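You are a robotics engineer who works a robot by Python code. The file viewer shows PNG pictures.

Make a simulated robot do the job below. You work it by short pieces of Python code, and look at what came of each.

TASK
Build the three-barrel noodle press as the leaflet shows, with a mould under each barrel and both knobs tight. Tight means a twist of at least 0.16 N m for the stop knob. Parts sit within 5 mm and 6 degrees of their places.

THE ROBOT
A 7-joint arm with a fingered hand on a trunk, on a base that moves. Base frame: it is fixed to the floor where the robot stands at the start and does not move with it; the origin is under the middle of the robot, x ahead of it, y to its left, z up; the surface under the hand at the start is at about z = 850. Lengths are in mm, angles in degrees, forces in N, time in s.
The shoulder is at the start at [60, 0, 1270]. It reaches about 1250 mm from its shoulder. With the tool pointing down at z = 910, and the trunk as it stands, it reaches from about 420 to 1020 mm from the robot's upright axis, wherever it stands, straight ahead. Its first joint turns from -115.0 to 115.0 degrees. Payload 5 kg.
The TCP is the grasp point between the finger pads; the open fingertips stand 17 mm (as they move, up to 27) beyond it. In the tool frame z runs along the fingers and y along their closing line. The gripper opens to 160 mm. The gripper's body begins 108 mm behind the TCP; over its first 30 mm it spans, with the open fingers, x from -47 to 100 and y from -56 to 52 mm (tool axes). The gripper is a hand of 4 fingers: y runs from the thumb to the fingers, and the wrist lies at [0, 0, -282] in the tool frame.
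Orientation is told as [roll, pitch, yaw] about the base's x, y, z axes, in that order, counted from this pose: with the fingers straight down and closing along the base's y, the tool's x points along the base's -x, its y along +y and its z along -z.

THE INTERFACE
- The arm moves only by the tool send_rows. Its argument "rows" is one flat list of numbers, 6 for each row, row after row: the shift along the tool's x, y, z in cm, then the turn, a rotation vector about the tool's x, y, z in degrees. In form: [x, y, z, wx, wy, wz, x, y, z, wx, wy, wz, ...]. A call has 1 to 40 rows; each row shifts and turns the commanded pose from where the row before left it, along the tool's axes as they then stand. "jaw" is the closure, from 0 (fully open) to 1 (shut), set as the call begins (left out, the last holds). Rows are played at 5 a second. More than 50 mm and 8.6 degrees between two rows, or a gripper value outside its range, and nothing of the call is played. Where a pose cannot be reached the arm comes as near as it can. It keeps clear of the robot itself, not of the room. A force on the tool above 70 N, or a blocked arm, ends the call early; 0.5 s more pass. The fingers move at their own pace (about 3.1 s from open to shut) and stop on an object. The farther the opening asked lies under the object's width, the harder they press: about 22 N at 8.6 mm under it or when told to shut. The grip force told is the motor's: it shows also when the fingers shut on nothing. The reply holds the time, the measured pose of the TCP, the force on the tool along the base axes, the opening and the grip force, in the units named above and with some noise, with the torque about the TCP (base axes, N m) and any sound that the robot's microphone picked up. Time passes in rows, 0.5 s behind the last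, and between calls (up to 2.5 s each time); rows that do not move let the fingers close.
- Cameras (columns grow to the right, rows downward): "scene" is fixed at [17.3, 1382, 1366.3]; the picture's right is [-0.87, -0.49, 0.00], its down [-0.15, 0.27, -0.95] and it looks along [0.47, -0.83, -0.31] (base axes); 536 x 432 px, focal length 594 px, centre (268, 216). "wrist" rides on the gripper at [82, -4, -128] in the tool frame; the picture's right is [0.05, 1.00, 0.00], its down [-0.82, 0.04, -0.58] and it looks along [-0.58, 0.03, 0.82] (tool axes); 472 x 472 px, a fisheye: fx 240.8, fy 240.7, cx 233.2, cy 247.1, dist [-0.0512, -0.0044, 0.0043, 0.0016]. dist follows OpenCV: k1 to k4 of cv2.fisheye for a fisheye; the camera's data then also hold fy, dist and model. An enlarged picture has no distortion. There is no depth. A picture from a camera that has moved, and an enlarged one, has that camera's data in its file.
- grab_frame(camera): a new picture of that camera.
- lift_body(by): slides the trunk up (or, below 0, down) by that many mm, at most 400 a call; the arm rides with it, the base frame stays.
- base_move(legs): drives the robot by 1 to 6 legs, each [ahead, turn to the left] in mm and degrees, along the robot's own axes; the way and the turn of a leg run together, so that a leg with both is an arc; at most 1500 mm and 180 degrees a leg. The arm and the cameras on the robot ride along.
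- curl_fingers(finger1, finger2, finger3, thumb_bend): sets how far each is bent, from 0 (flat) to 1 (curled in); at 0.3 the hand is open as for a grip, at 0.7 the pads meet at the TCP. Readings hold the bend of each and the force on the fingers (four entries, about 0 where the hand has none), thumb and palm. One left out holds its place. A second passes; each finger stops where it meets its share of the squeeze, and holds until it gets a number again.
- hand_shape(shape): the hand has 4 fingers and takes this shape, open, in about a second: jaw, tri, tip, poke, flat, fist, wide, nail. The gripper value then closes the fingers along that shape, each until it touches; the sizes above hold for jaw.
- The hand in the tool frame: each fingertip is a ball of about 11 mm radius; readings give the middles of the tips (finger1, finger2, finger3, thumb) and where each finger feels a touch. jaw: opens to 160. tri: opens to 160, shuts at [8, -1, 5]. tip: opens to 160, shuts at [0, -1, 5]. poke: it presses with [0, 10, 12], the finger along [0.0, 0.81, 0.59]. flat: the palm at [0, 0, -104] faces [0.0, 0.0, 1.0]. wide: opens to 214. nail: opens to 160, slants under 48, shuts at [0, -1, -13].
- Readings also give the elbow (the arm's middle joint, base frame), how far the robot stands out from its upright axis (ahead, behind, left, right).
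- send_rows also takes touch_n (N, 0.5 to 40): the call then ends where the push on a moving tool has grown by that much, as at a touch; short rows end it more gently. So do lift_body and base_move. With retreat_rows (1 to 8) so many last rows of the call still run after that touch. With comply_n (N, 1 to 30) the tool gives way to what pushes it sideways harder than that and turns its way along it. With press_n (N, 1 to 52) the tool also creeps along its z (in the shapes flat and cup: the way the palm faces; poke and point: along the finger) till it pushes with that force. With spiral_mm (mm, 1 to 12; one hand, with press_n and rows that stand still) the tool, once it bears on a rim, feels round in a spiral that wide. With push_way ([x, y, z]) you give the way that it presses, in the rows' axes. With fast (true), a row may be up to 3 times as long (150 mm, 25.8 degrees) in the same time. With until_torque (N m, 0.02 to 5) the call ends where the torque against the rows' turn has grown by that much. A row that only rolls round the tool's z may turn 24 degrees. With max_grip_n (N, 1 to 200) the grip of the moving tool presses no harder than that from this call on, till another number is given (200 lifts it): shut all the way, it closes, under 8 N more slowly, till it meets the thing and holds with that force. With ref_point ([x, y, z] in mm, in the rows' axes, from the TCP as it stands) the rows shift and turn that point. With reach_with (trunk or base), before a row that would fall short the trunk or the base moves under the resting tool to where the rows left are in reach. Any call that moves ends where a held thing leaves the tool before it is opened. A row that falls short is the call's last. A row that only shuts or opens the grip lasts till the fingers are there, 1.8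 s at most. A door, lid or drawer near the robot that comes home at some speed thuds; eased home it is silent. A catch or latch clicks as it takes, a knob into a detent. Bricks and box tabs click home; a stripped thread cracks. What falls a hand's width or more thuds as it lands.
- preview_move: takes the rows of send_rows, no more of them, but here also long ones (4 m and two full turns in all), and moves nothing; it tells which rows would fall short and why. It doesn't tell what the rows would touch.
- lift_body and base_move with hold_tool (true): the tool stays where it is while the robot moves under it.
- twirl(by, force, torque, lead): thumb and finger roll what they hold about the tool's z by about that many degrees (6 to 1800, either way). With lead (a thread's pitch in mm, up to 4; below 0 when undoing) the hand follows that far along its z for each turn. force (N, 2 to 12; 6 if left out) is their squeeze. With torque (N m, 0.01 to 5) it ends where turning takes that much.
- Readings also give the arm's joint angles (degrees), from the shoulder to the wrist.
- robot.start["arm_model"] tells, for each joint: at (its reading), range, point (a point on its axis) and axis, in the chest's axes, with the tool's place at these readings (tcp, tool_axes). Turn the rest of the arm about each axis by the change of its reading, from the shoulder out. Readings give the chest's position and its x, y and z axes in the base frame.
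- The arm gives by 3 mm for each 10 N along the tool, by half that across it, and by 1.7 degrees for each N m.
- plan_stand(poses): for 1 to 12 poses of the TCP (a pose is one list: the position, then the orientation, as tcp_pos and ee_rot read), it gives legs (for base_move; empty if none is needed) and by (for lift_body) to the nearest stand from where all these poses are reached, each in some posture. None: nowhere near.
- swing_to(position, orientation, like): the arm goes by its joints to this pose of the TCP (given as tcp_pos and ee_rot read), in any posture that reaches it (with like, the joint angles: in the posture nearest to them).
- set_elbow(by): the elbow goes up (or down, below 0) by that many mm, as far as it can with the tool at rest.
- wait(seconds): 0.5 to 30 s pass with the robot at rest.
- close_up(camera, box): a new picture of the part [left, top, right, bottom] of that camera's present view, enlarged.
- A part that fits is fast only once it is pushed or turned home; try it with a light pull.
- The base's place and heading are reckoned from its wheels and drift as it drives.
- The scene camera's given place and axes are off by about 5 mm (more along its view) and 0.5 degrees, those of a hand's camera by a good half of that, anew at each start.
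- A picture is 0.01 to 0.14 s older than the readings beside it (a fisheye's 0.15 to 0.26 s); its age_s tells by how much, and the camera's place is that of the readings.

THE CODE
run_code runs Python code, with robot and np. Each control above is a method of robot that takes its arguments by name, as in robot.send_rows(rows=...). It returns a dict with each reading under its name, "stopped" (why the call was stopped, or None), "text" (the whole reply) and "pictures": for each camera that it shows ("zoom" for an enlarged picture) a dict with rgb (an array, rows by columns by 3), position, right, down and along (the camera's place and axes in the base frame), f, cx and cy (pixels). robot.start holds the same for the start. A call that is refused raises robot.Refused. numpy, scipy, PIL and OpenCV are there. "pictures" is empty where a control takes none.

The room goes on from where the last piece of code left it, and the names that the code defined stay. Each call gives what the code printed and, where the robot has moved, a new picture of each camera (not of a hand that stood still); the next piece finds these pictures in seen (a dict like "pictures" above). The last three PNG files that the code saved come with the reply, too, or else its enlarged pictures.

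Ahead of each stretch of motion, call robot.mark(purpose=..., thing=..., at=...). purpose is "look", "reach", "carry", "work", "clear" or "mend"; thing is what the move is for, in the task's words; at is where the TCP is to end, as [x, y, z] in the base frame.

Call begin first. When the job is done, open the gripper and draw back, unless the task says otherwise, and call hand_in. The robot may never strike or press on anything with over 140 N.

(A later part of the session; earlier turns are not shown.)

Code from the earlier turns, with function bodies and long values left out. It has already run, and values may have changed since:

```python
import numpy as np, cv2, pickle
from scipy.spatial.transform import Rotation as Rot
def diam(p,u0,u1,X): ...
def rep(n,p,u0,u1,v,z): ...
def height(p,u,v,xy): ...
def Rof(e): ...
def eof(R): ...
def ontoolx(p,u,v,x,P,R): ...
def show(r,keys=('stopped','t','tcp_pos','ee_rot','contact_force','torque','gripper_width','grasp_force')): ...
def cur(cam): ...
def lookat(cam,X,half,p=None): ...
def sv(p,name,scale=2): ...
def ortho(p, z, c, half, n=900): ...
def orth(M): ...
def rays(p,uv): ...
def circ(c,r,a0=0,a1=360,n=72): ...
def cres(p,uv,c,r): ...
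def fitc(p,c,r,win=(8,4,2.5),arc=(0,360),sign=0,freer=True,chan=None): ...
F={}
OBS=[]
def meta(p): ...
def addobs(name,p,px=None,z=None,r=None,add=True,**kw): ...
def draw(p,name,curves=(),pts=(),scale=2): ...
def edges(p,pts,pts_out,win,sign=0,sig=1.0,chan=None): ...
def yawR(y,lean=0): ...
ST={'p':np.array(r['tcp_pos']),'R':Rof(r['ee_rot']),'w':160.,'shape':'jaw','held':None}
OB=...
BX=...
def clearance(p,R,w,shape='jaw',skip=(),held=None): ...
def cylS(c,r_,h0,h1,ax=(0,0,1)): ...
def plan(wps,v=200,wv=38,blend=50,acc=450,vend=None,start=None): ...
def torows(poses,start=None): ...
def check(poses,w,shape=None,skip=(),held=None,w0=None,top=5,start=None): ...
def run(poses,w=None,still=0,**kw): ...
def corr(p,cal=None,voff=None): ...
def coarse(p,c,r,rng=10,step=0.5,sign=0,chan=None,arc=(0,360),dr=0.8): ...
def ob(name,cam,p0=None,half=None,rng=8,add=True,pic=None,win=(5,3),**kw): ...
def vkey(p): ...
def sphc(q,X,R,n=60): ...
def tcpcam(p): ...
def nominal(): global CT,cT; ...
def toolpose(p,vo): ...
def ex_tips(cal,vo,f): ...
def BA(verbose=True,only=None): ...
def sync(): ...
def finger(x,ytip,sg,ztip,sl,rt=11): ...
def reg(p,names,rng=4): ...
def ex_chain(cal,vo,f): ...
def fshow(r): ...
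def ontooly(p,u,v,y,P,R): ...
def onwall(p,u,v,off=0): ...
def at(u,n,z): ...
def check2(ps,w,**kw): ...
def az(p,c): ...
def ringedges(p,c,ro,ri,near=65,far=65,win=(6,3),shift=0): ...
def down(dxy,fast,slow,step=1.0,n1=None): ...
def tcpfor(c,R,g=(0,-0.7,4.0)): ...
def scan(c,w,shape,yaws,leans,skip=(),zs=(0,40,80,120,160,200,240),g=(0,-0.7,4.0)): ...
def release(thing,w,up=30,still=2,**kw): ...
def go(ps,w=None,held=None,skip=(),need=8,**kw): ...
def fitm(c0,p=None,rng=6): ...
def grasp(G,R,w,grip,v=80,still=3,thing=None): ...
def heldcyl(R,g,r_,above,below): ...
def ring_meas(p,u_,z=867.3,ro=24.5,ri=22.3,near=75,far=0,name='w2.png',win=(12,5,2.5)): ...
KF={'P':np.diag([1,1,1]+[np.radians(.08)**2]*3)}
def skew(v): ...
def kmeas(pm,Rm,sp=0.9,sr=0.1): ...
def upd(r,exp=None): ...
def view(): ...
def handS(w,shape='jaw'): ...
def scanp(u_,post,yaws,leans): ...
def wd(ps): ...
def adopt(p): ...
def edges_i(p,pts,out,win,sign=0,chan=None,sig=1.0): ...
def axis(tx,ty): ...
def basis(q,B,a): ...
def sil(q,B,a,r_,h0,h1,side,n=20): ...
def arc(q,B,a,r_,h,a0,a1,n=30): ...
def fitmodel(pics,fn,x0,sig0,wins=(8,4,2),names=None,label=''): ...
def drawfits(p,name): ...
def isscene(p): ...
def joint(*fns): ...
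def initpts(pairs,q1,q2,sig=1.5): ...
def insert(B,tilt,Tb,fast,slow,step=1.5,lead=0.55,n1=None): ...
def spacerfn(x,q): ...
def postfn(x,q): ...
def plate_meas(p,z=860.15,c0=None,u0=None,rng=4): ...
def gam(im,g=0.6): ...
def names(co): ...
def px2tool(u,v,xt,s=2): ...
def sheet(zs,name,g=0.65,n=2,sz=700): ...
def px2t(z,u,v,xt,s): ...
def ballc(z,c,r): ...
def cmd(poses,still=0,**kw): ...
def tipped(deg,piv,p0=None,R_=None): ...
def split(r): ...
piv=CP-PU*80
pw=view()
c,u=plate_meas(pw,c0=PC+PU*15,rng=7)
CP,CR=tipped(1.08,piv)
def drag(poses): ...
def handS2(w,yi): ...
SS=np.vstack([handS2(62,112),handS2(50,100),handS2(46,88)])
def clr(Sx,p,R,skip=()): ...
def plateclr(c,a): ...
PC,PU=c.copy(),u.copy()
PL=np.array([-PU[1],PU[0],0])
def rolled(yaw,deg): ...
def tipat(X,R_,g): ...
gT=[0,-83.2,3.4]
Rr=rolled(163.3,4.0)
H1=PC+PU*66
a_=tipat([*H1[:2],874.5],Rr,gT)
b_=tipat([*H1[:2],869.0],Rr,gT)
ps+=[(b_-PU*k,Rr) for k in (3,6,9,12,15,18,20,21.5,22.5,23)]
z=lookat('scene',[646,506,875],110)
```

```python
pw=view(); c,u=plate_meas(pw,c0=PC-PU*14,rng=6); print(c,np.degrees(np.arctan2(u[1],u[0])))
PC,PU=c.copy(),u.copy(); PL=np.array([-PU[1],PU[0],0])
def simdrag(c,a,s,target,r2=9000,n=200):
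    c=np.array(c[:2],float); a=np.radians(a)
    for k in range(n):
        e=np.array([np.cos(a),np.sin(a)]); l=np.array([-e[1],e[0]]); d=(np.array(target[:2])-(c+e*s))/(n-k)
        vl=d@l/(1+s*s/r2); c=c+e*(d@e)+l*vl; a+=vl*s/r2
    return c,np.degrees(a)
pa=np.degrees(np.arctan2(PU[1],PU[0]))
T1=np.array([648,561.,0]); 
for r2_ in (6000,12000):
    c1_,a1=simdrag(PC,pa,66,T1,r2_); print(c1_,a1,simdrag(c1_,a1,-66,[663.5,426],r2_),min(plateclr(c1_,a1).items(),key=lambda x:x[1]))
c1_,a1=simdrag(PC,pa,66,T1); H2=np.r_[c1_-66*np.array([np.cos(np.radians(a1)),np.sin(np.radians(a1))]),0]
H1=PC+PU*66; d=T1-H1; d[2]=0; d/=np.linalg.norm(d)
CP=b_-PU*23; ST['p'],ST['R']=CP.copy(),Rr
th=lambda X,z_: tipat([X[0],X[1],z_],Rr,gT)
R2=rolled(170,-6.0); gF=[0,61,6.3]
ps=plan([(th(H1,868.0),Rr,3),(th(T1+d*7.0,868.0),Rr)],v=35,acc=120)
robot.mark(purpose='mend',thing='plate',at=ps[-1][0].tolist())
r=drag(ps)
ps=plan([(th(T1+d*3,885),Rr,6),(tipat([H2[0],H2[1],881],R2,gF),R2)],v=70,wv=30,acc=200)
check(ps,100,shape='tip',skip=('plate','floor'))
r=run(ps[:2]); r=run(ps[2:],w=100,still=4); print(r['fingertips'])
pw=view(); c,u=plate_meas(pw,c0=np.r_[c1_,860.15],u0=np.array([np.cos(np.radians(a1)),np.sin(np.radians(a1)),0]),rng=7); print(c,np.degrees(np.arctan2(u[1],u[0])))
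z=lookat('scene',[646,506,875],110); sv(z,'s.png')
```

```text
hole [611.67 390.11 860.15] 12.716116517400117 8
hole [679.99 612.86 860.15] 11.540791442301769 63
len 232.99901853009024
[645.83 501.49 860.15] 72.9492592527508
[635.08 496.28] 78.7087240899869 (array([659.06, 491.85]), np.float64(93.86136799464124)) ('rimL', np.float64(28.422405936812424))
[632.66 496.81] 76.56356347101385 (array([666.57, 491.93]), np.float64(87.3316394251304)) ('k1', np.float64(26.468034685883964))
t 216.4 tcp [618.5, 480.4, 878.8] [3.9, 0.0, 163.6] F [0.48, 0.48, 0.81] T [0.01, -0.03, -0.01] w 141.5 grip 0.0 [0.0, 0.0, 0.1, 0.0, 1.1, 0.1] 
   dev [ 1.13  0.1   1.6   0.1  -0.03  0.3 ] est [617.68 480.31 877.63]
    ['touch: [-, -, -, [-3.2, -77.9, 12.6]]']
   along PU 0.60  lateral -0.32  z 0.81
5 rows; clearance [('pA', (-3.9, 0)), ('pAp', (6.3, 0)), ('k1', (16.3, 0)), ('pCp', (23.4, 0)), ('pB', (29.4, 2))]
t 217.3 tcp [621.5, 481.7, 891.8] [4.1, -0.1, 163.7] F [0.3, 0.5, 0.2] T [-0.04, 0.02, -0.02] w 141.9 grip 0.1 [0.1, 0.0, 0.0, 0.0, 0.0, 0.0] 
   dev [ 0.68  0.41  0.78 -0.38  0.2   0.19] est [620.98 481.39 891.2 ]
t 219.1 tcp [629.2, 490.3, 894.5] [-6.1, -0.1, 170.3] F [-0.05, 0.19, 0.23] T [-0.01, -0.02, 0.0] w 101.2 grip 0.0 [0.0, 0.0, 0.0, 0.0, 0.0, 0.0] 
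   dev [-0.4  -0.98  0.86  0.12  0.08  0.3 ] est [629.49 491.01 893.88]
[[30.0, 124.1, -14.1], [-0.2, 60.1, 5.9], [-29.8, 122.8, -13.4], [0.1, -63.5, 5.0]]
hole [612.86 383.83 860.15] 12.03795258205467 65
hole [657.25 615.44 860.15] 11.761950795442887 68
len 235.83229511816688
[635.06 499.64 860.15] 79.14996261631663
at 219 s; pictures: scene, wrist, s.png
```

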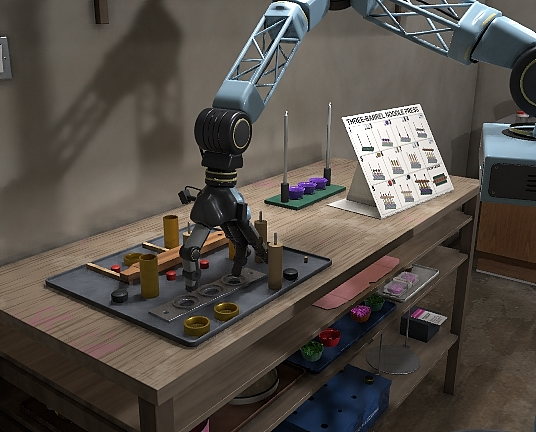

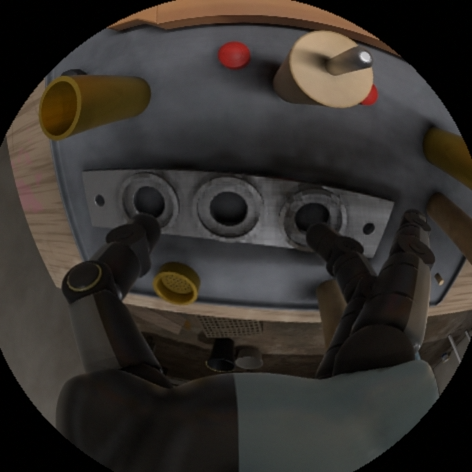

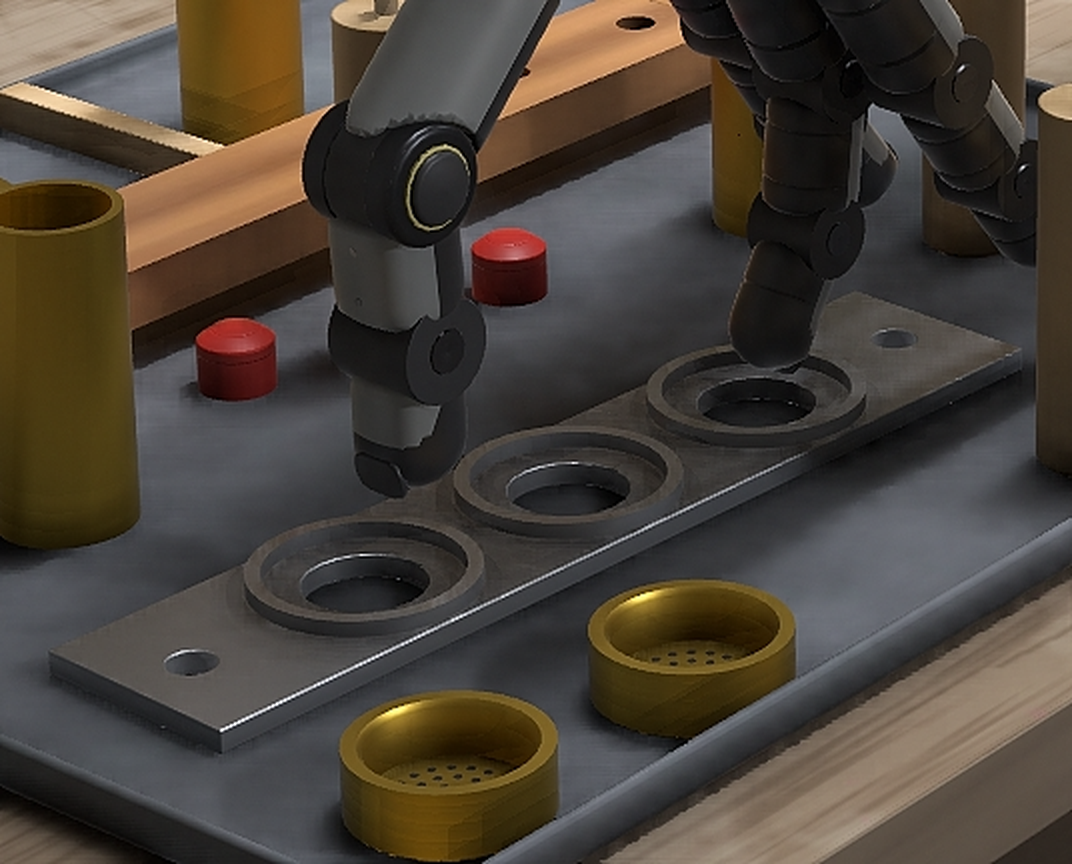

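```python
PC,PU=c.copy(),u.copy(); PL=np.array([-PU[1],PU[0],0]); pa=np.degrees(np.arctan2(PU[1],PU[0]))
print(F['pA']); zz,cc,rr,uv=ob('pA','scene',add=False); draw(zz,'t.png',[circ(cc,rr)],[uv])
H2=PC-PU*66; T2=np.array([663.5,427.,0]); print(simdrag(PC,pa,-66,T2,6500))
d=T2-H2; d[2]=0; d/=np.linalg.norm(d); gF=[0,60.3,6.0]
fg=lambda X,z_: tipat([X[0],X[1],z_],R2,gF)
ps=plan([(fg(H2,872),R2,2),(fg(H2+d*2,867.3),R2,2),(fg(T2+d*7.0,867.3),R2)],v=35,acc=120)
check(ps,100,shape='tip',skip=('plate','floor'))
```

```text
[540.88 411.68 948.28  13.97]
pA       [540.53 409.43 948.28] d=27.93 n=68 sd=0.28 off [-0.35 -2.25]
(array([659.48, 492.88]), np.float64(93.49275691472333))
11 rows; clearance [('pCp', (10.8, 10)), ('bR', (11.6, 10)), ('bL', (14.6, 10)), ('pA', (16.3, 0)), ('pC', (21.5, 10))]
at 219 s; pictures: t.png
```

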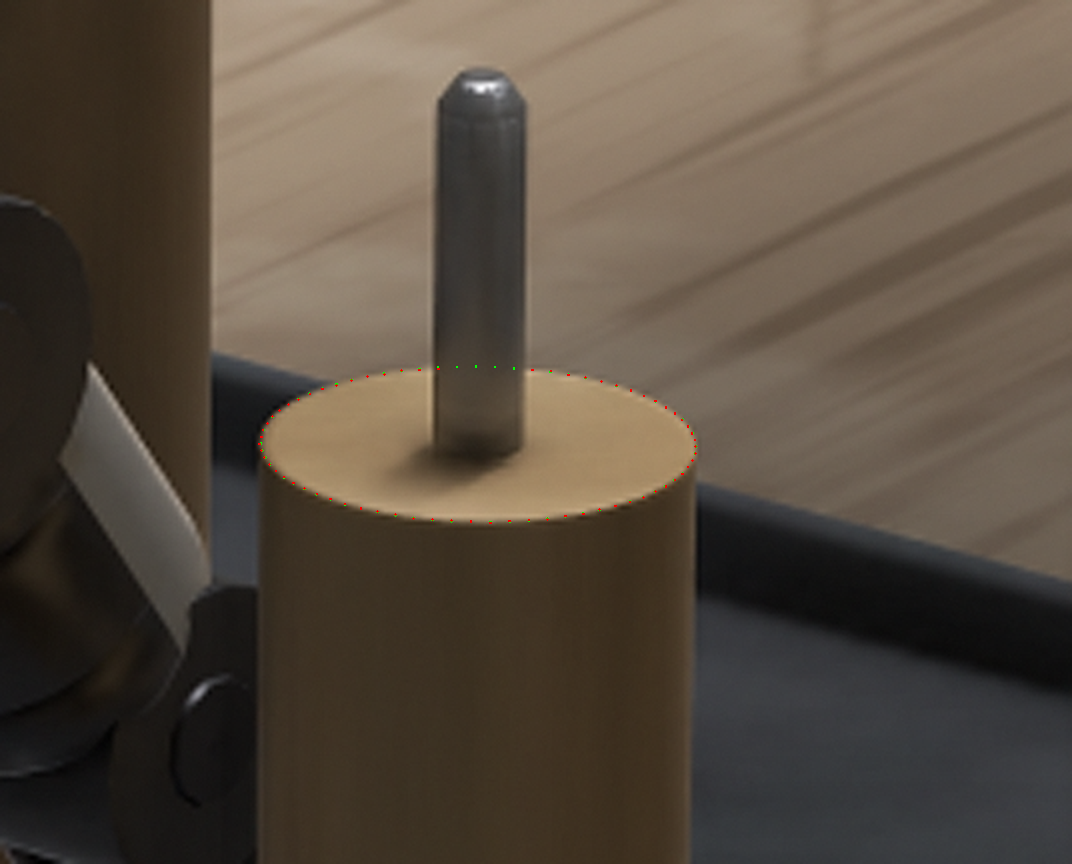

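```python
F['pA'][:2]=cc[:2]; OBS[:]=[o for o in OBS if o[0]!='pA']; OBS.append(('pA',meta(zz),uv)); sync()
robot.mark(purpose='mend',thing='plate',at=ps[-1][0].tolist())
r=drag(ps)
pw=view(); a1=93.4; c,u=plate_meas(pw,c0=np.r_[659.5,492.9,860.15],u0=np.array([np.cos(np.radians(a1)),np.sin(np.radians(a1)),0]),rng=7); print(c,np.degrees(np.arctan2(u[1],u[0])))
z=lookat('scene',[656,496,875],120); sv(z,'s.png')
```

```text
t 221.2 tcp [663.4, 487.1, 879.4] [-6.0, 0.2, 170.1] F [-0.1, -0.5, 5.1] T [-0.33, -0.04, 0.02] w 100.3 grip 0.1 [0.1, 4.2, 0.0, 0.0, 0.0, 0.0] 
   dev [-17.28   2.97  -0.17  -0.03  -0.2    0.1 ] est [663.94 487.01 879.41]
    ['touch: [-, [3.5, 60.8, 16.1], -, -]', 'out of reach, approached as far as the arm can: row 8 (row 8: joint 7 at its end (1 is at the shoulder); short by 5.0 mm and 0.0 degrees)']
Traceback (most recent call last):
  File "code113", line 3, in <module>
    r=drag(ps)
  File "code108", line 5, in drag
    r=cmd(poses,still=12); Fm=np.array(r['mean force']); print('   along PU %.2f  lateral %.2f  z %.2f'%(Fm@PU,Fm@PL,Fm[2])); return r
                                       ~^^^^^^^^^^^^^^
KeyError: 'mean force'
at 221 s; pictures: scene, wrist
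```

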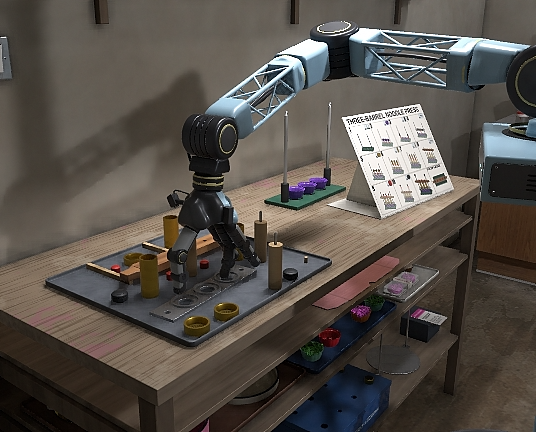

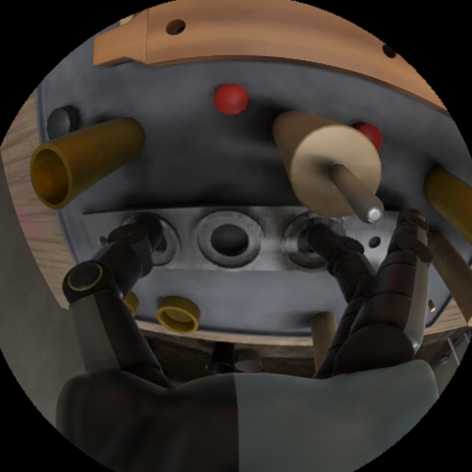

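```python
print(r['joint angles'],r['elbow'])
ST['p'],ST['R']=np.array(r['tcp_pos']),Rof(r['ee_rot'])
pw=view(); a1=87; c,u=plate_meas(pw,c0=np.r_[649.5,495,860.15],u0=np.array([np.cos(np.radians(a1)),np.sin(np.radians(a1)),0]),rng=8); print(c,np.degrees(np.arctan2(u[1],u[0])))
print('finger',ST['p']+ST['R']@gF,'H2',c-u*66)
for yw in (167,165,163):
    R3=rolled(yw,-6); fg3=lambda X,z_: tipat([X[0],X[1],z_],R3,gF)
    ps=plan([(fg3(T2+d*7.0,867.6),R3)],v=30,wv=10,acc=120)
    check(ps,90,shape='tip',skip=('plate','floor')); print(robot.preview_move(rows=torows(ps))['text'].split('\n')[0])
```

```text
[17.5, 63.8, 53.0, 109.3, -72.5, 43.0, -172.8] [562.2, 107.7, 1465.5]
hole [636.78 376.37 860.15] 12.044634083358488 20
hole [652.32 613.59 860.15] 21.17561831130719 9
len 237.73304277400428
[644.55 494.98 860.15] 86.25006059661519
finger [634.82 430.65 874.73] H2 [640.23 429.12 860.15]
8 rows; clearance [('bL', (9.7, 7)), ('pCp', (10.4, 7)), ('bR', (11.4, 7)), ('pC', (22.8, 7)), ('pA', (31.2, 0))]
would fall short: row 4, 6 (row 4: joint 7 at its end (1 is at the shoulder); short by 5.0 mm and 0.0 degrees; another posture of the arm reaches the last pose; with reach_with the robot looks for a place from which the rows are in reach)
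9 rows; clearance [('bL', (6.2, 8)), ('pCp', (10.0, 8)), ('bR', (11.4, 8)), ('pC', (23.5, 8)), ('pA', (31.1, 0))]
every row is in reach
9 rows; clearance [('bL', (3.0, 8)), ('pCp', (9.7, 8)), ('bR', (11.6, 8)), ('pC', (24.2, 8)), ('pA', (31.1, 0))]
every row is in reach
at 221 s; pictures: scene, wrist, 486_zoom.png, 487_zoom.png
```

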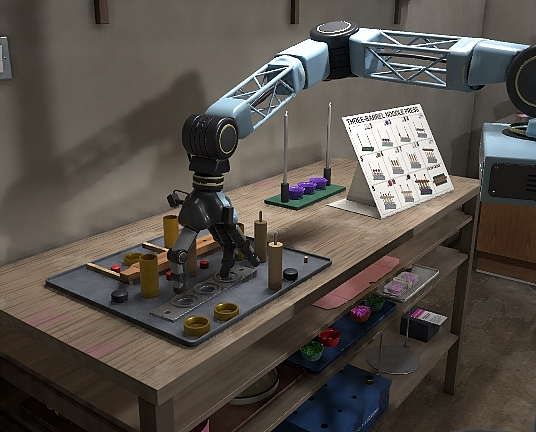

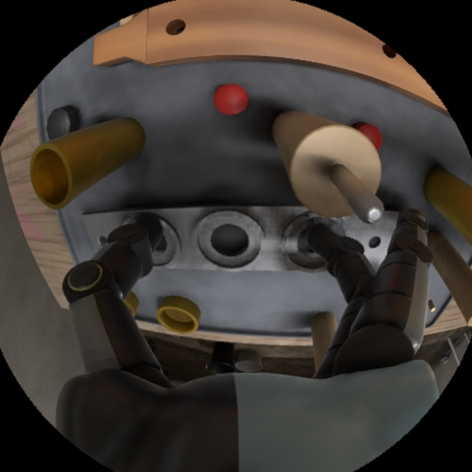

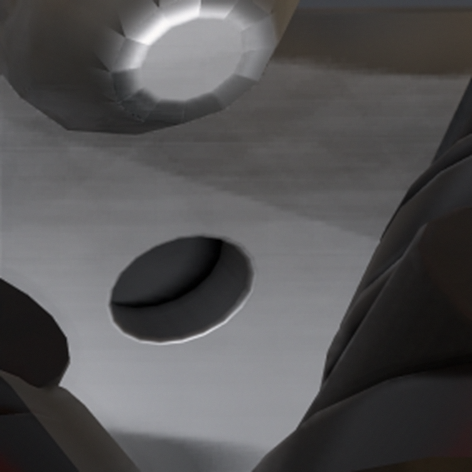

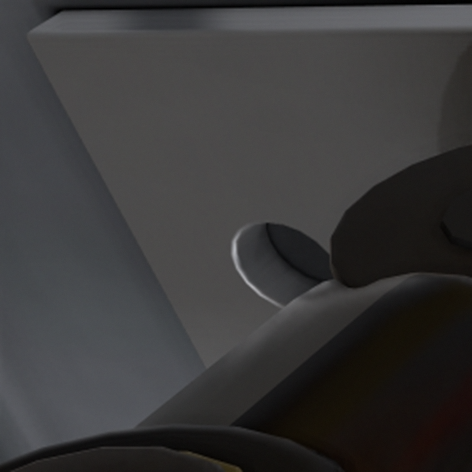

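```python
print(ST['p'],eof(ST['R']),gF); print(toolpose(pw,{})[0],eof(toolpose(pw,{})[1]))
r=robot.wait(seconds=0.5); print(r['text'])
z=lookat('scene',[656,496,875],120); sv(z,'s.png'); sv(cur('wrist'),'w.png')
```

```text
[644.87 489.12 887.08] [ -6.07  -0.06 170.26] [0, 60.3, 6.0]
[661.04 487.9  879.42] [ -5.92   0.18 170.  ]
t: 221.7
tcp_pos: [663.3, 487.1, 879.7]
ee_rot: [-6.0, 0.2, 170.2]
contact_force: [-0.6, 0.5, 1.3]
mean force: [-0.43, 0.29, 1.06]
torque: [-0.06, 0.02, -0.01]
gripper_width: 100.5
grasp_force: 0.0
shape: nail
bend: [0.02, 0.45, 0.02, 0.45]
finger forces: [0.1, 1.3, 0.0, 0.0, 0.0, 0.0]
fingertips: [[30.0, 124.1, -14.1], [-0.4, 60.9, 6.0], [-29.8, 122.8, -13.4], [0.1, -63.5, 5.0]]
touch: [-, [3.6, 61.9, 14.5], -, -]
joint angles: [27.6, 84.3, 72.8, 105.1, -89.8, 66.1, -172.6]
elbow: [592.0, 21.2, 1300.2]
trunk travel left (down, up): [-624.0, 366.0]
robot x, y, heading: [47.9, 116.5, 10.7]
stands out: [775.0, 310.0, 350.0, 350.0]
chest position: [45.7, 115.7, 1264.6]
chest axes: [[0.9822, 0.1876, -0.0001], [-0.1876, 0.9822, -0.0001], [0.0, 0.0001, 1.0]]
at 222 s; pictures: scene, wrist, s.png, w.png
```

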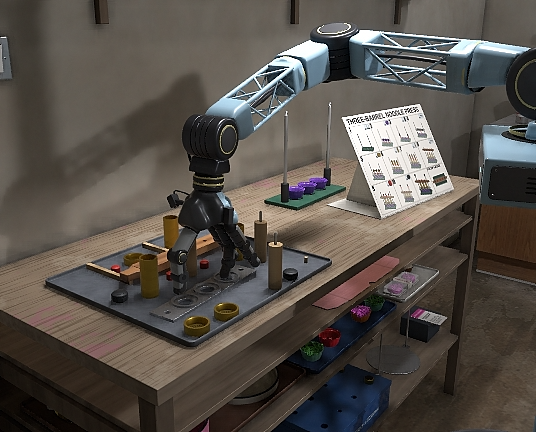

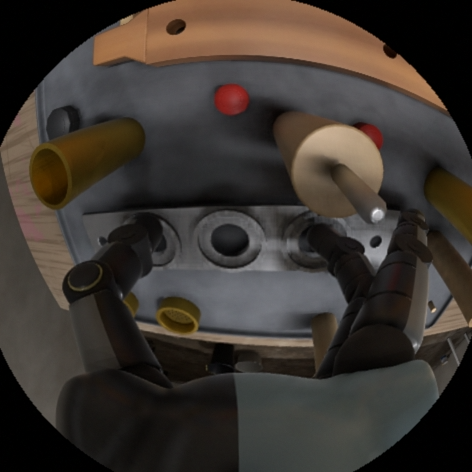

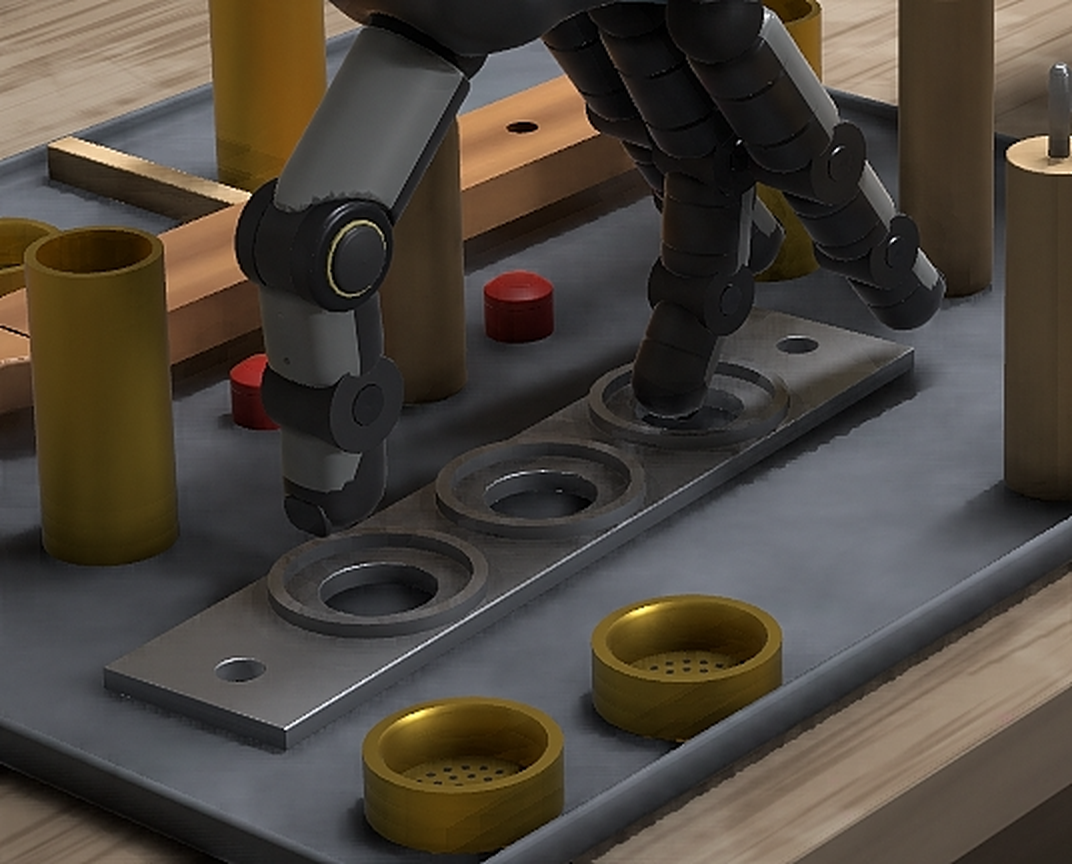

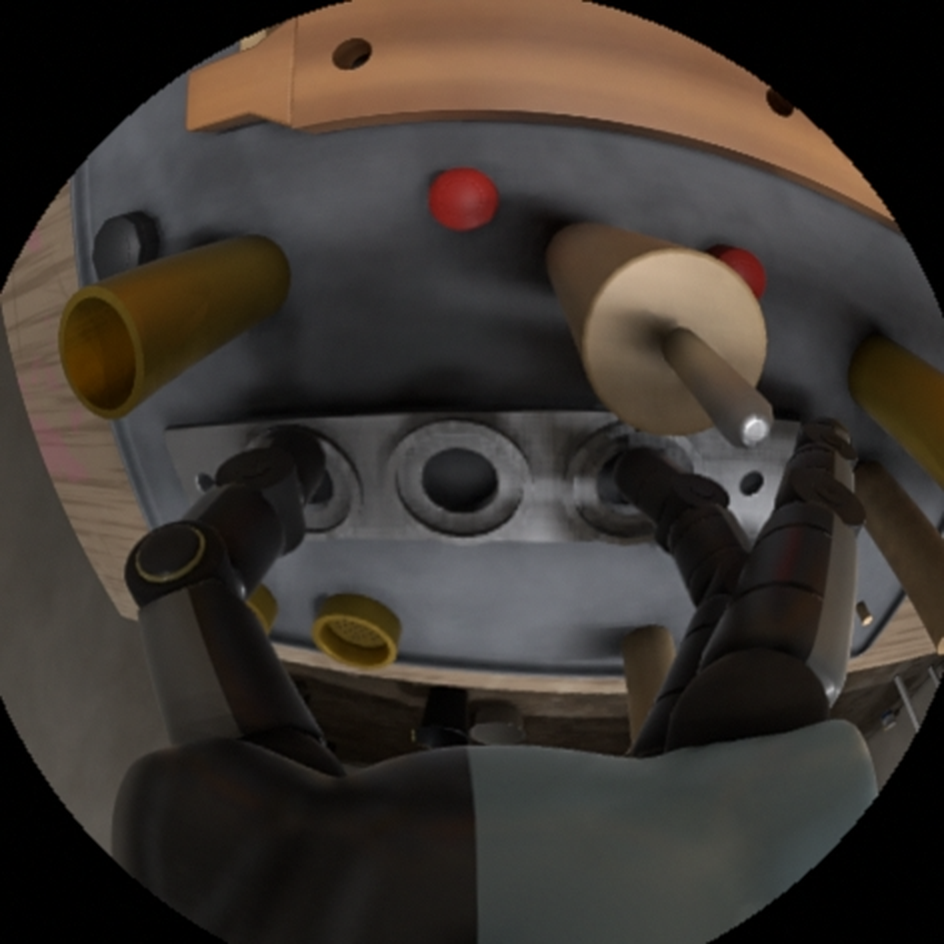

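```python
ST['p'],ST['R']=np.array([662.8,487.3,879.4]),Rof([-6,0.2,170.1]); KF['P']=np.diag([1,1,1]+[np.radians(.1)**2]*3)
R3=rolled(165,-6); fg3=lambda X,z_: tipat([X[0],X[1],z_],R3,gF)
ps=plan([(fg3(T2+d*7.0,867.0),R3)],v=25,wv=10,acc=120)
m=check(ps,84,shape='tip',skip=('plate','floor')); t=robot.preview_move(rows=torows(ps))['text'].split('\n')[0]; print(t)
assert m>5 and t.startswith('every')
robot.mark(purpose='mend',thing='plate',at=ps[-1][0].tolist())
r=run(ps,still=5); print(r['joint angles'],r['elbow'])
z=lookat('scene',[656,496,875],120); sv(z,'s.png')
```

```text
6 rows; clearance [('bL', (6.8, 5)), ('pCp', (9.4, 5)), ('bR', (11.4, 5)), ('pC', (23.1, 5)), ('c2', (38.9, 5))]
every row is in reach
t 223.9 tcp [685.3, 482.6, 882.9] [-5.8, -0.1, 164.8] F [-1.2, 0.61, 2.28] T [-0.07, 0.04, -0.07] w 100.5 grip 0.1 [0.0, 2.3, 0.0, 0.0, 0.1, 0.0] 
   dev [-0.43 -0.41  3.63 -0.17  0.15 -0.2 ] est [685.31 482.61 882.79]
    ['touch: [-, [5.1, 59.2, 13.5], -, -]']
[27.6, 83.9, 72.5, 102.5, -88.7, 65.8, -170.0] [593.2, 22.9, 1304.4]
at 224 s; pictures: scene, wrist, s.png
```

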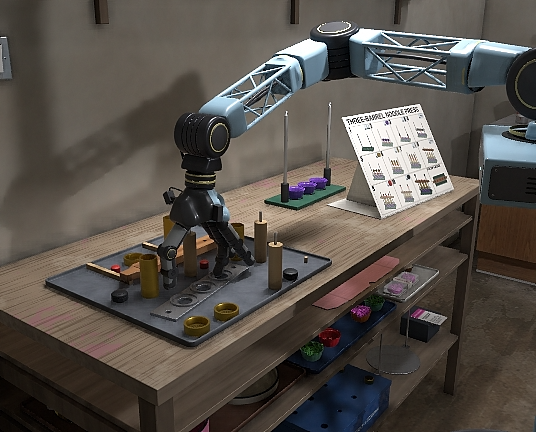

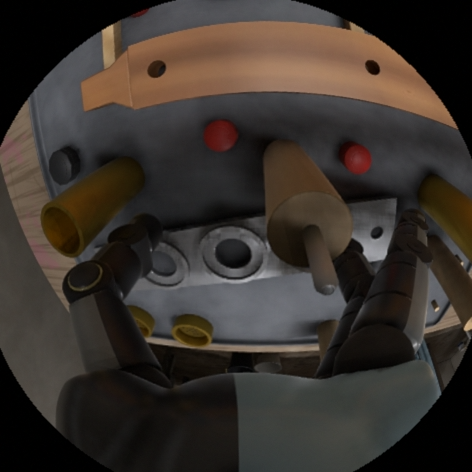

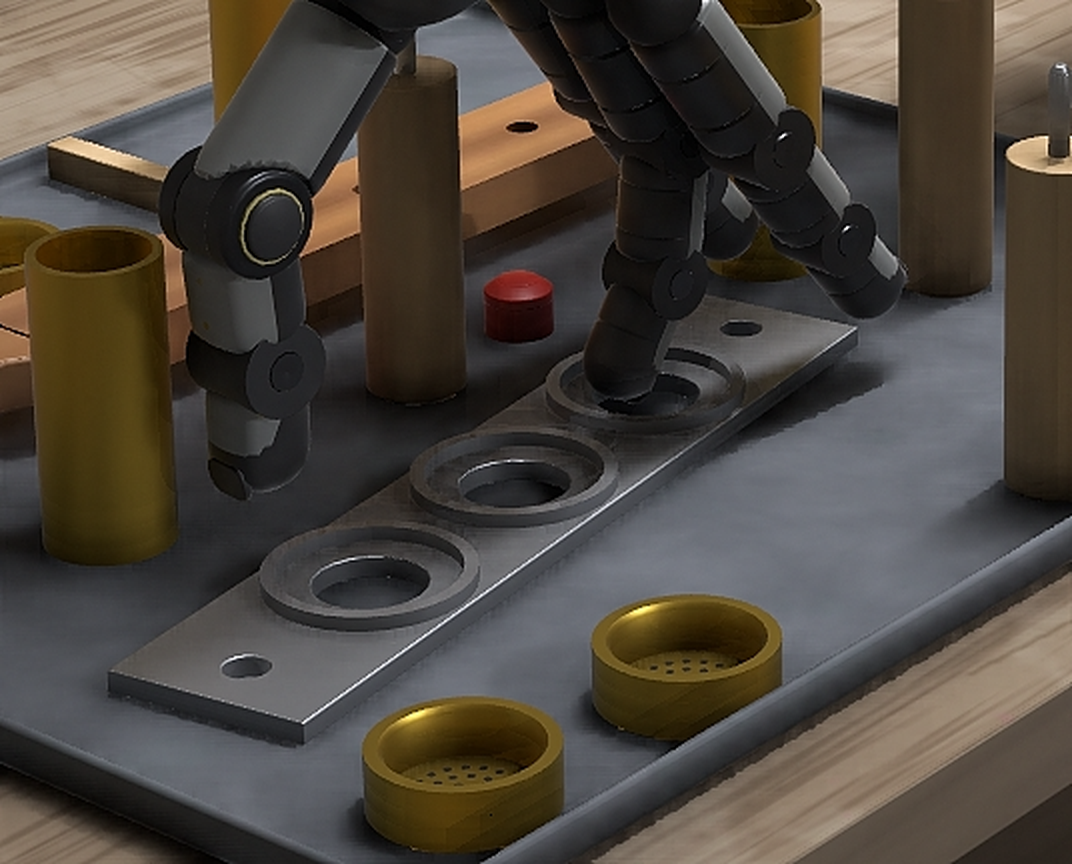

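```python
ST['p']=np.array([685.4,482.7,880.5])
Rt=yawR(92)
ps=plan([(np.array([676,484,905.]),rolled(165,-4),10),(np.array([664,490,990.]),yawR(158),30),(np.array([659,493,985.]),Rt)],v=160,wv=40)
robot.mark(purpose='mend',thing='plate',at=[659,493,893])
r=go(ps,skip=('plate',),need=5); print(r['joint angles'],r['elbow'])
r=upd(robot.hand_shape(shape='tip'),(ST['p'],ST['R'])); print(r['fingertips'])
pw=view(); a1=92; c,u=plate_meas(pw,c0=np.r_[657,493,860.15],u0=np.array([np.cos(np.radians(a1)),np.sin(np.radians(a1)),0]),rng=8); print(c,np.degrees(np.arctan2(u[1],u[0])))
sv(pw,'w.png')
```

```text
14 rows; clearance [('bL', (7.2, 0)), ('bR', (11.7, 0)), ('pCp', (13.9, 0)), ('pAp', (19.8, 10)), ('pC', (26.7, 0))]
t 227.1 tcp [658.6, 493.1, 984.8] [-0.2, -0.2, 92.1] F [0.7, -0.3, -0.5] T [0.02, 0.0, -0.01] w 101.8 grip 0.0 [0.1, 0.1, 0.0, 0.0, 0.0, 0.0] 
   dev [-0.4   0.1  -0.2   0.21 -0.19  0.1 ] est [658.72 493.02 984.87]
[24.1, 72.6, 74.1, 103.5, -76.1, 70.9, -96.6] [579.7, 57.0, 1406.7]
t 228.0 tcp [658.7, 493.3, 984.8] [-0.2, -0.2, 92.3] F [0.0, -0.6, 0.3] T [0.01, -0.02, 0.01] w 158.4 grip 0.1 [0.0, 0.0, 0.1, 0.0, 0.1, 0.0] 
   dev [-0.02  0.28 -0.07  0.1  -0.09  0.25] est [658.72 493.04 984.87]
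[[30.0, 124.1, -14.1], [-0.1, 89.7, 6.0], [-29.8, 122.8, -13.4], [0.1, -90.5, 4.7]]
hole [661.7  376.08 860.15] 12.41689206202889 72
hole [654.24 611.62 860.15] 11.587339829622886 72
len 235.6618764653298
[657.97 493.85 860.15] 91.81462367476226
at 228 s; pictures: scene, wrist, w.png
```

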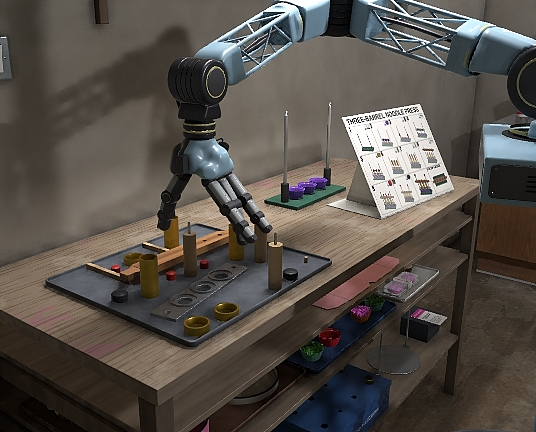

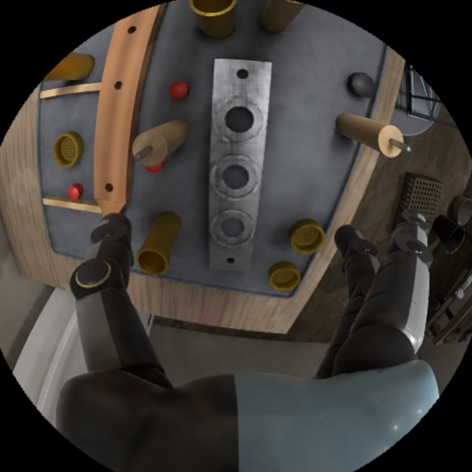

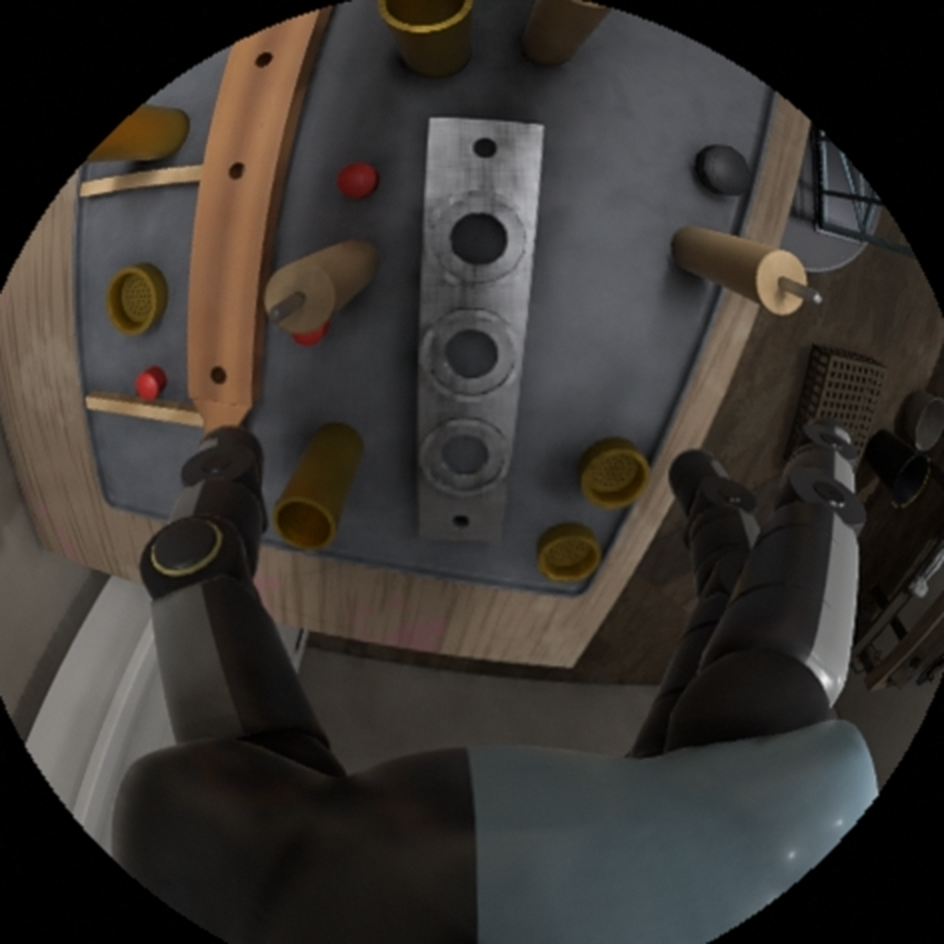

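```python
PC,PU=c.copy(),u.copy(); PL=np.array([-PU[1],PU[0],0]); pa=np.degrees(np.arctan2(PU[1],PU[0]))
BX['plate']=((PC-PU*133)[:2],(PC+PU*133)[:2],29,854,864.1)
Rt=yawR(pa); G=PC+PL*0.3; G[2]=886
ps=plan([(G,Rt)],v=60,acc=120)
robot.mark(purpose='reach',thing='plate',at=[G[0],G[1],873.0])
r=go(ps,w=60,skip=('plate',),need=5,still=6); print(r['fingertips'],r['elbow'])
pw=view(); c,u=plate_meas(pw); print(c,np.degrees(np.arctan2(u[1],u[0])),ST['p'])
z=lookat('scene',[640,496,880],90); sv(z,'s.png')
```

```text
11 rows; clearance [('d1', (17.5, 10)), ('rimF', (21.5, 10)), ('pC', (21.9, 10)), ('pA', (23.0, 7)), ('pCp', (24.4, 10))]
t 231.5 tcp [658.7, 492.8, 885.5] [0.0, -0.1, 91.7] F [-0.09, -0.05, -0.12] T [-0.01, 0.02, 0.03] w 60.5 grip 0.0 [0.0, 0.0, 0.0, 0.0, 0.1, 0.0] 
   dev [ 1.03 -1.04 -0.5   0.1   0.   -0.11] est [658.06 493.47 885.81]
[[30.5, 122.0, -12.1], [0.7, 39.8, 5.5], [-29.6, 125.1, -15.4], [-0.3, -42.7, 4.1]] [594.3, 70.1, 1345.9]
hole [661.28 375.71 860.15] 12.428354456113997 71
hole [653.36 611.58 860.15] 11.58793016714788 70
len 236.00263704700205
[657.32 493.65 860.15] 91.92320017745128 [658.2  493.82 885.59]
at 232 s; pictures: scene, wrist, s.png
```

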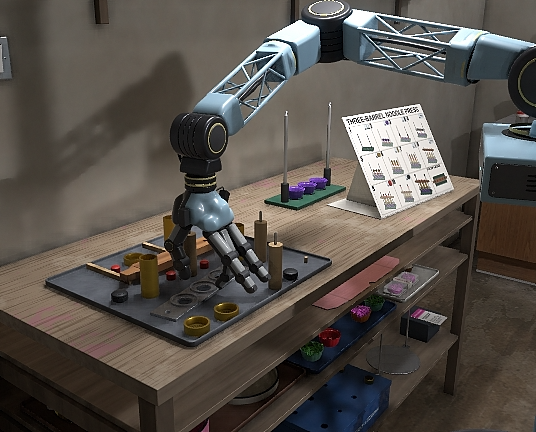

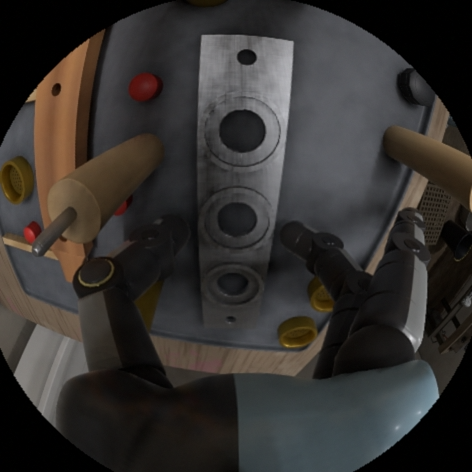

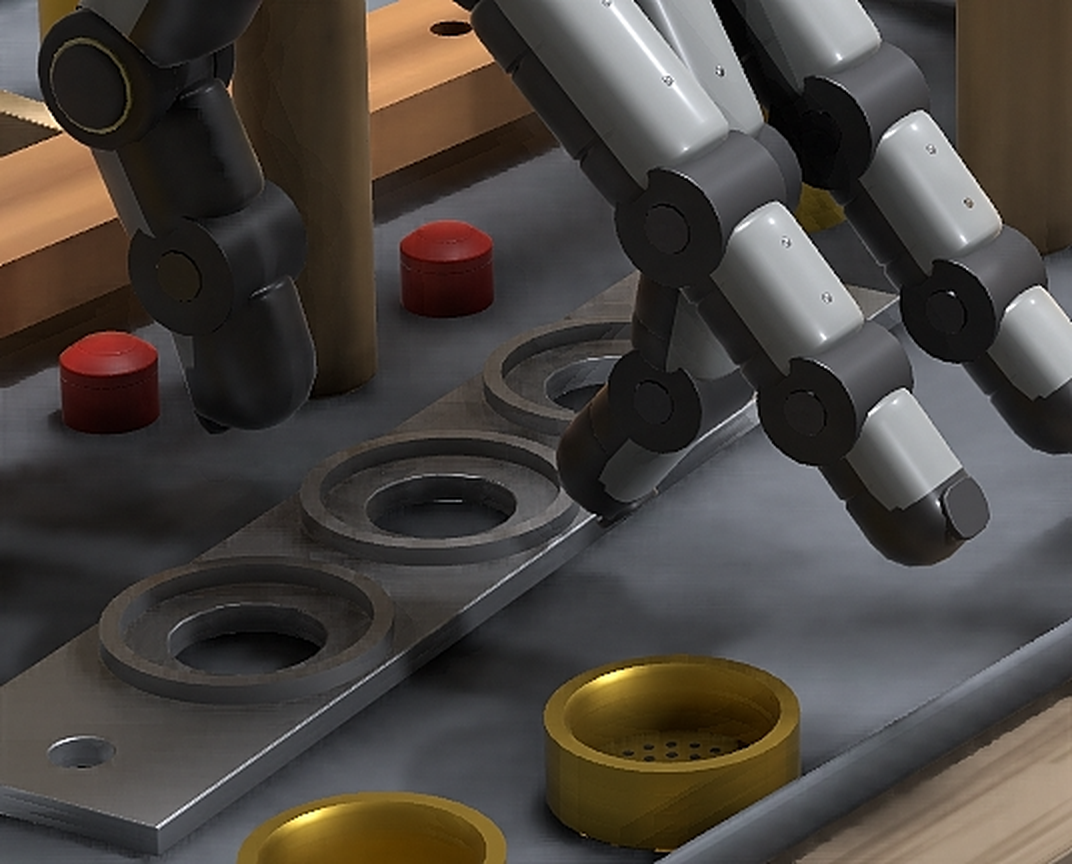

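```python
PC,PU=c.copy(),u.copy(); PL=np.array([-PU[1],PU[0],0]); Rt=yawR(91.9)
ps=[(np.array([657.4,493.7,z_]),Rt) for z_ in (882,878,876,875,874.2,873.5,872.8,872.2,871.6,871.0)]
r=run(ps,touch_n=1.5)
r=run([(ST['p']+[0,0,-0.8],Rt)],still=4); print(r['fingertips'])
CP=ST['p'].copy()
r=run([],w=0,still=10,max_grip_n=200); print(r['fingertips'])
z=lookat('scene',[650,496,868],55); sv(z,'s.png')
```

```text
t 233.8 tcp [656.8, 492.5, 872.8] [0.0, -0.1, 91.7] F [1.1, -0.1, 2.2] T [0.01, 0.1, 0.03] w 60.5 grip 0.1 [0.0, 1.6, 0.1, 0.0, 0.1, 0.2] STOP: stopped in row 9: the force on the tool changed by as much as was asked; the commanded pos
   dev [-0.6 -1.2  1.8  0.1  0.  -0.2] est [657.29 493.36 872.76]
    ['touch: [-, [1.8, 40.6, 17.4], -, -]']
t 235.1 tcp [657.0, 492.5, 873.0] [0.2, -0.1, 91.7] F [0.49, -0.56, 2.98] T [-0.02, 0.1, 0.02] w 60.6 grip 0.0 [0.1, 2.3, 0.0, 0.1, 0.0, 0.1] 
   dev [-0.29 -0.86  1.04  0.09  0.2  -0.2 ] est [657.28 493.32 872.08]
    ['touch: [-, [1.1, 39.9, 19.5], -, -]']
[[30.5, 122.0, -12.1], [0.7, 39.8, 5.5], [-29.6, 125.1, -15.4], [-0.3, -42.7, 4.1]]
t 238.1 tcp [655.3, 494.8, 877.7] [-0.2, -0.3, 91.8] F [-1.77, 0.73, 8.69] T [0.04, 0.02, -0.03] w 39.9 grip 22.3 [0.0, 20.1, 0.0, 0.1, 20.9, 0.1] 
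   dev [-1.98  1.48  5.62  0.3  -0.21 -0.08] est [655.69 494.51 876.6 ]
    ['touch: [-, [1.3, 22.7, 15.4], -, [1.3, -30.8, 15.1]]']
[[30.4, 101.3, 2.6], [0.1, 24.8, 4.3], [-29.5, 94.1, 5.0], [-0.8, -29.8, 1.8]]
at 238 s; pictures: scene, wrist, s.png
```

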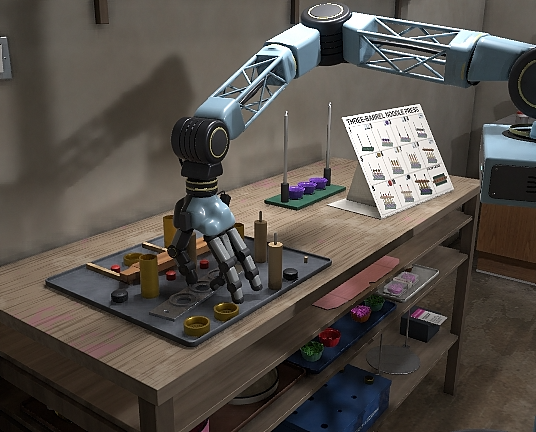

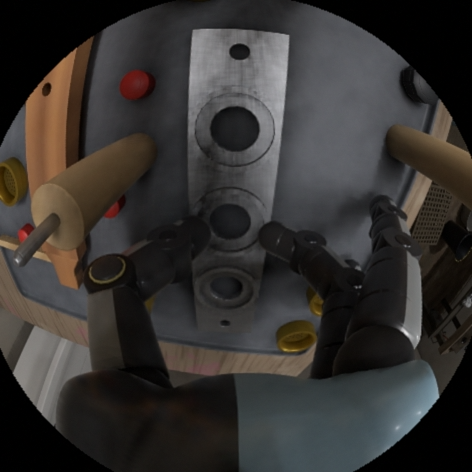

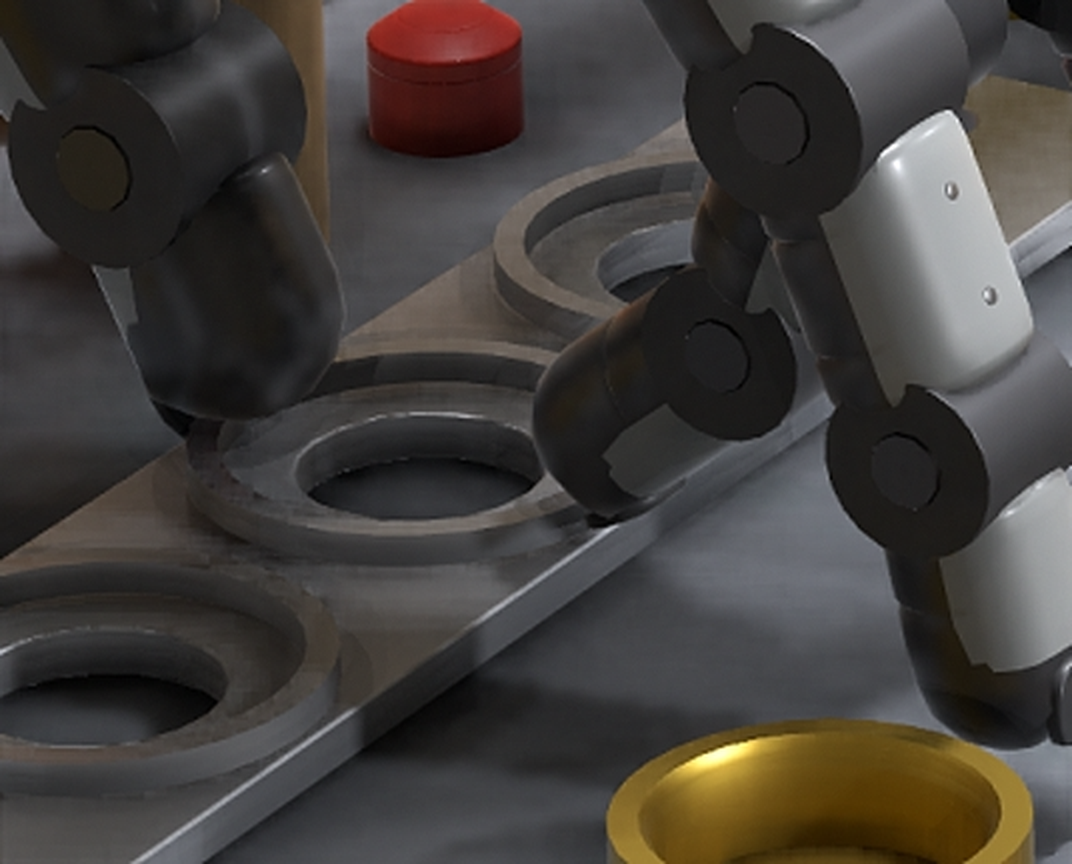

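```python
ST['p'],ST['R']=CP.copy(),Rt
robot.mark(purpose='carry',thing='plate',at=(CP+[0,0,8]).tolist())
for k in (2.0,3.2,4.4,5.6):
    r=cmd([(CP+[0,0,k-0.6],Rt),(CP+[0,0,k],Rt)],still=4); print(r['fingertips'][1],r['fingertips'][3])
    if r['stopped'] or r['gripper_width']<35: break
z=lookat('scene',[650,496,868],130); sv(z,'s.png')
```

```text
t 239.3 tcp [655.3, 494.8, 877.8] [-0.1, -0.3, 91.8] F [-2.4, 2.62, 10.28] T [0.04, 0.03, 0.02] w 39.7 grip 22.5 [0.0, 19.1, 0.0, 0.0, 20.1, 0.1] 
   dev [-1.98  1.48  3.72  0.3  -0.09 -0.1 ] est [655.64 494.55 877.16]
    ['touch: [-, [1.3, 22.5, 15.3], -, [0.9, -30.7, 15.1]]']
[0.1, 24.8, 4.3] [-0.8, -29.8, 1.8]
t 240.6 tcp [655.6, 494.6, 878.1] [-0.1, -0.2, 91.8] F [-1.65, 1.31, 5.38] T [-0.01, 0.01, 0.02] w 38.9 grip 22.0 [0.1, 18.1, 0.1, 0.0, 17.5, 0.1] 
   dev [-1.68  1.28  2.82  0.2  -0.09 -0.1 ] est [655.89 494.38 877.62]
    ['touch: [-, [1.5, 23.4, 14.7], -, [1.3, -31.4, 15.9]]']
[0.1, 24.8, 4.3] [-0.8, -29.8, 1.8]
t 241.9 tcp [657.1, 492.9, 878.3] [-0.1, -0.2, 91.8] F [-1.25, 1.14, 3.73] T [0.02, 0.0, 0.0] w 38.3 grip 21.7 [0.0, 16.9, 0.1, 0.1, 16.9, 0.1] 
   dev [-0.18 -0.42  1.82  0.2  -0.09 -0.1 ] est [657.2  493.13 877.3 ]
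    ['touch: [-, [0.8, 22.5, 13.9], -, [0.6, -30.9, 15.8]]']
[0.0, 23.8, 3.7] [-0.8, -29.8, 1.8]
t 243.2 tcp [655.0, 493.5, 878.6] [-0.1, -0.2, 91.8] F [-0.78, 0.85, 1.04] T [0.03, 0.02, -0.02] w 37.9 grip 21.9 [0.0, 15.4, 0.0, 0.1, 15.7, 0.0] 
   dev [-2.28  0.18  0.92  0.2  -0.09 -0.1 ] est [656.57 493.38 877.97]
    ['touch: [-, [2.0, 21.8, 14.9], -, [0.9, -31.2, 15.5]]']
[0.0, 23.8, 3.7] [-0.8, -29.8, 1.8]
at 243 s; pictures: scene, wrist, s.png
```

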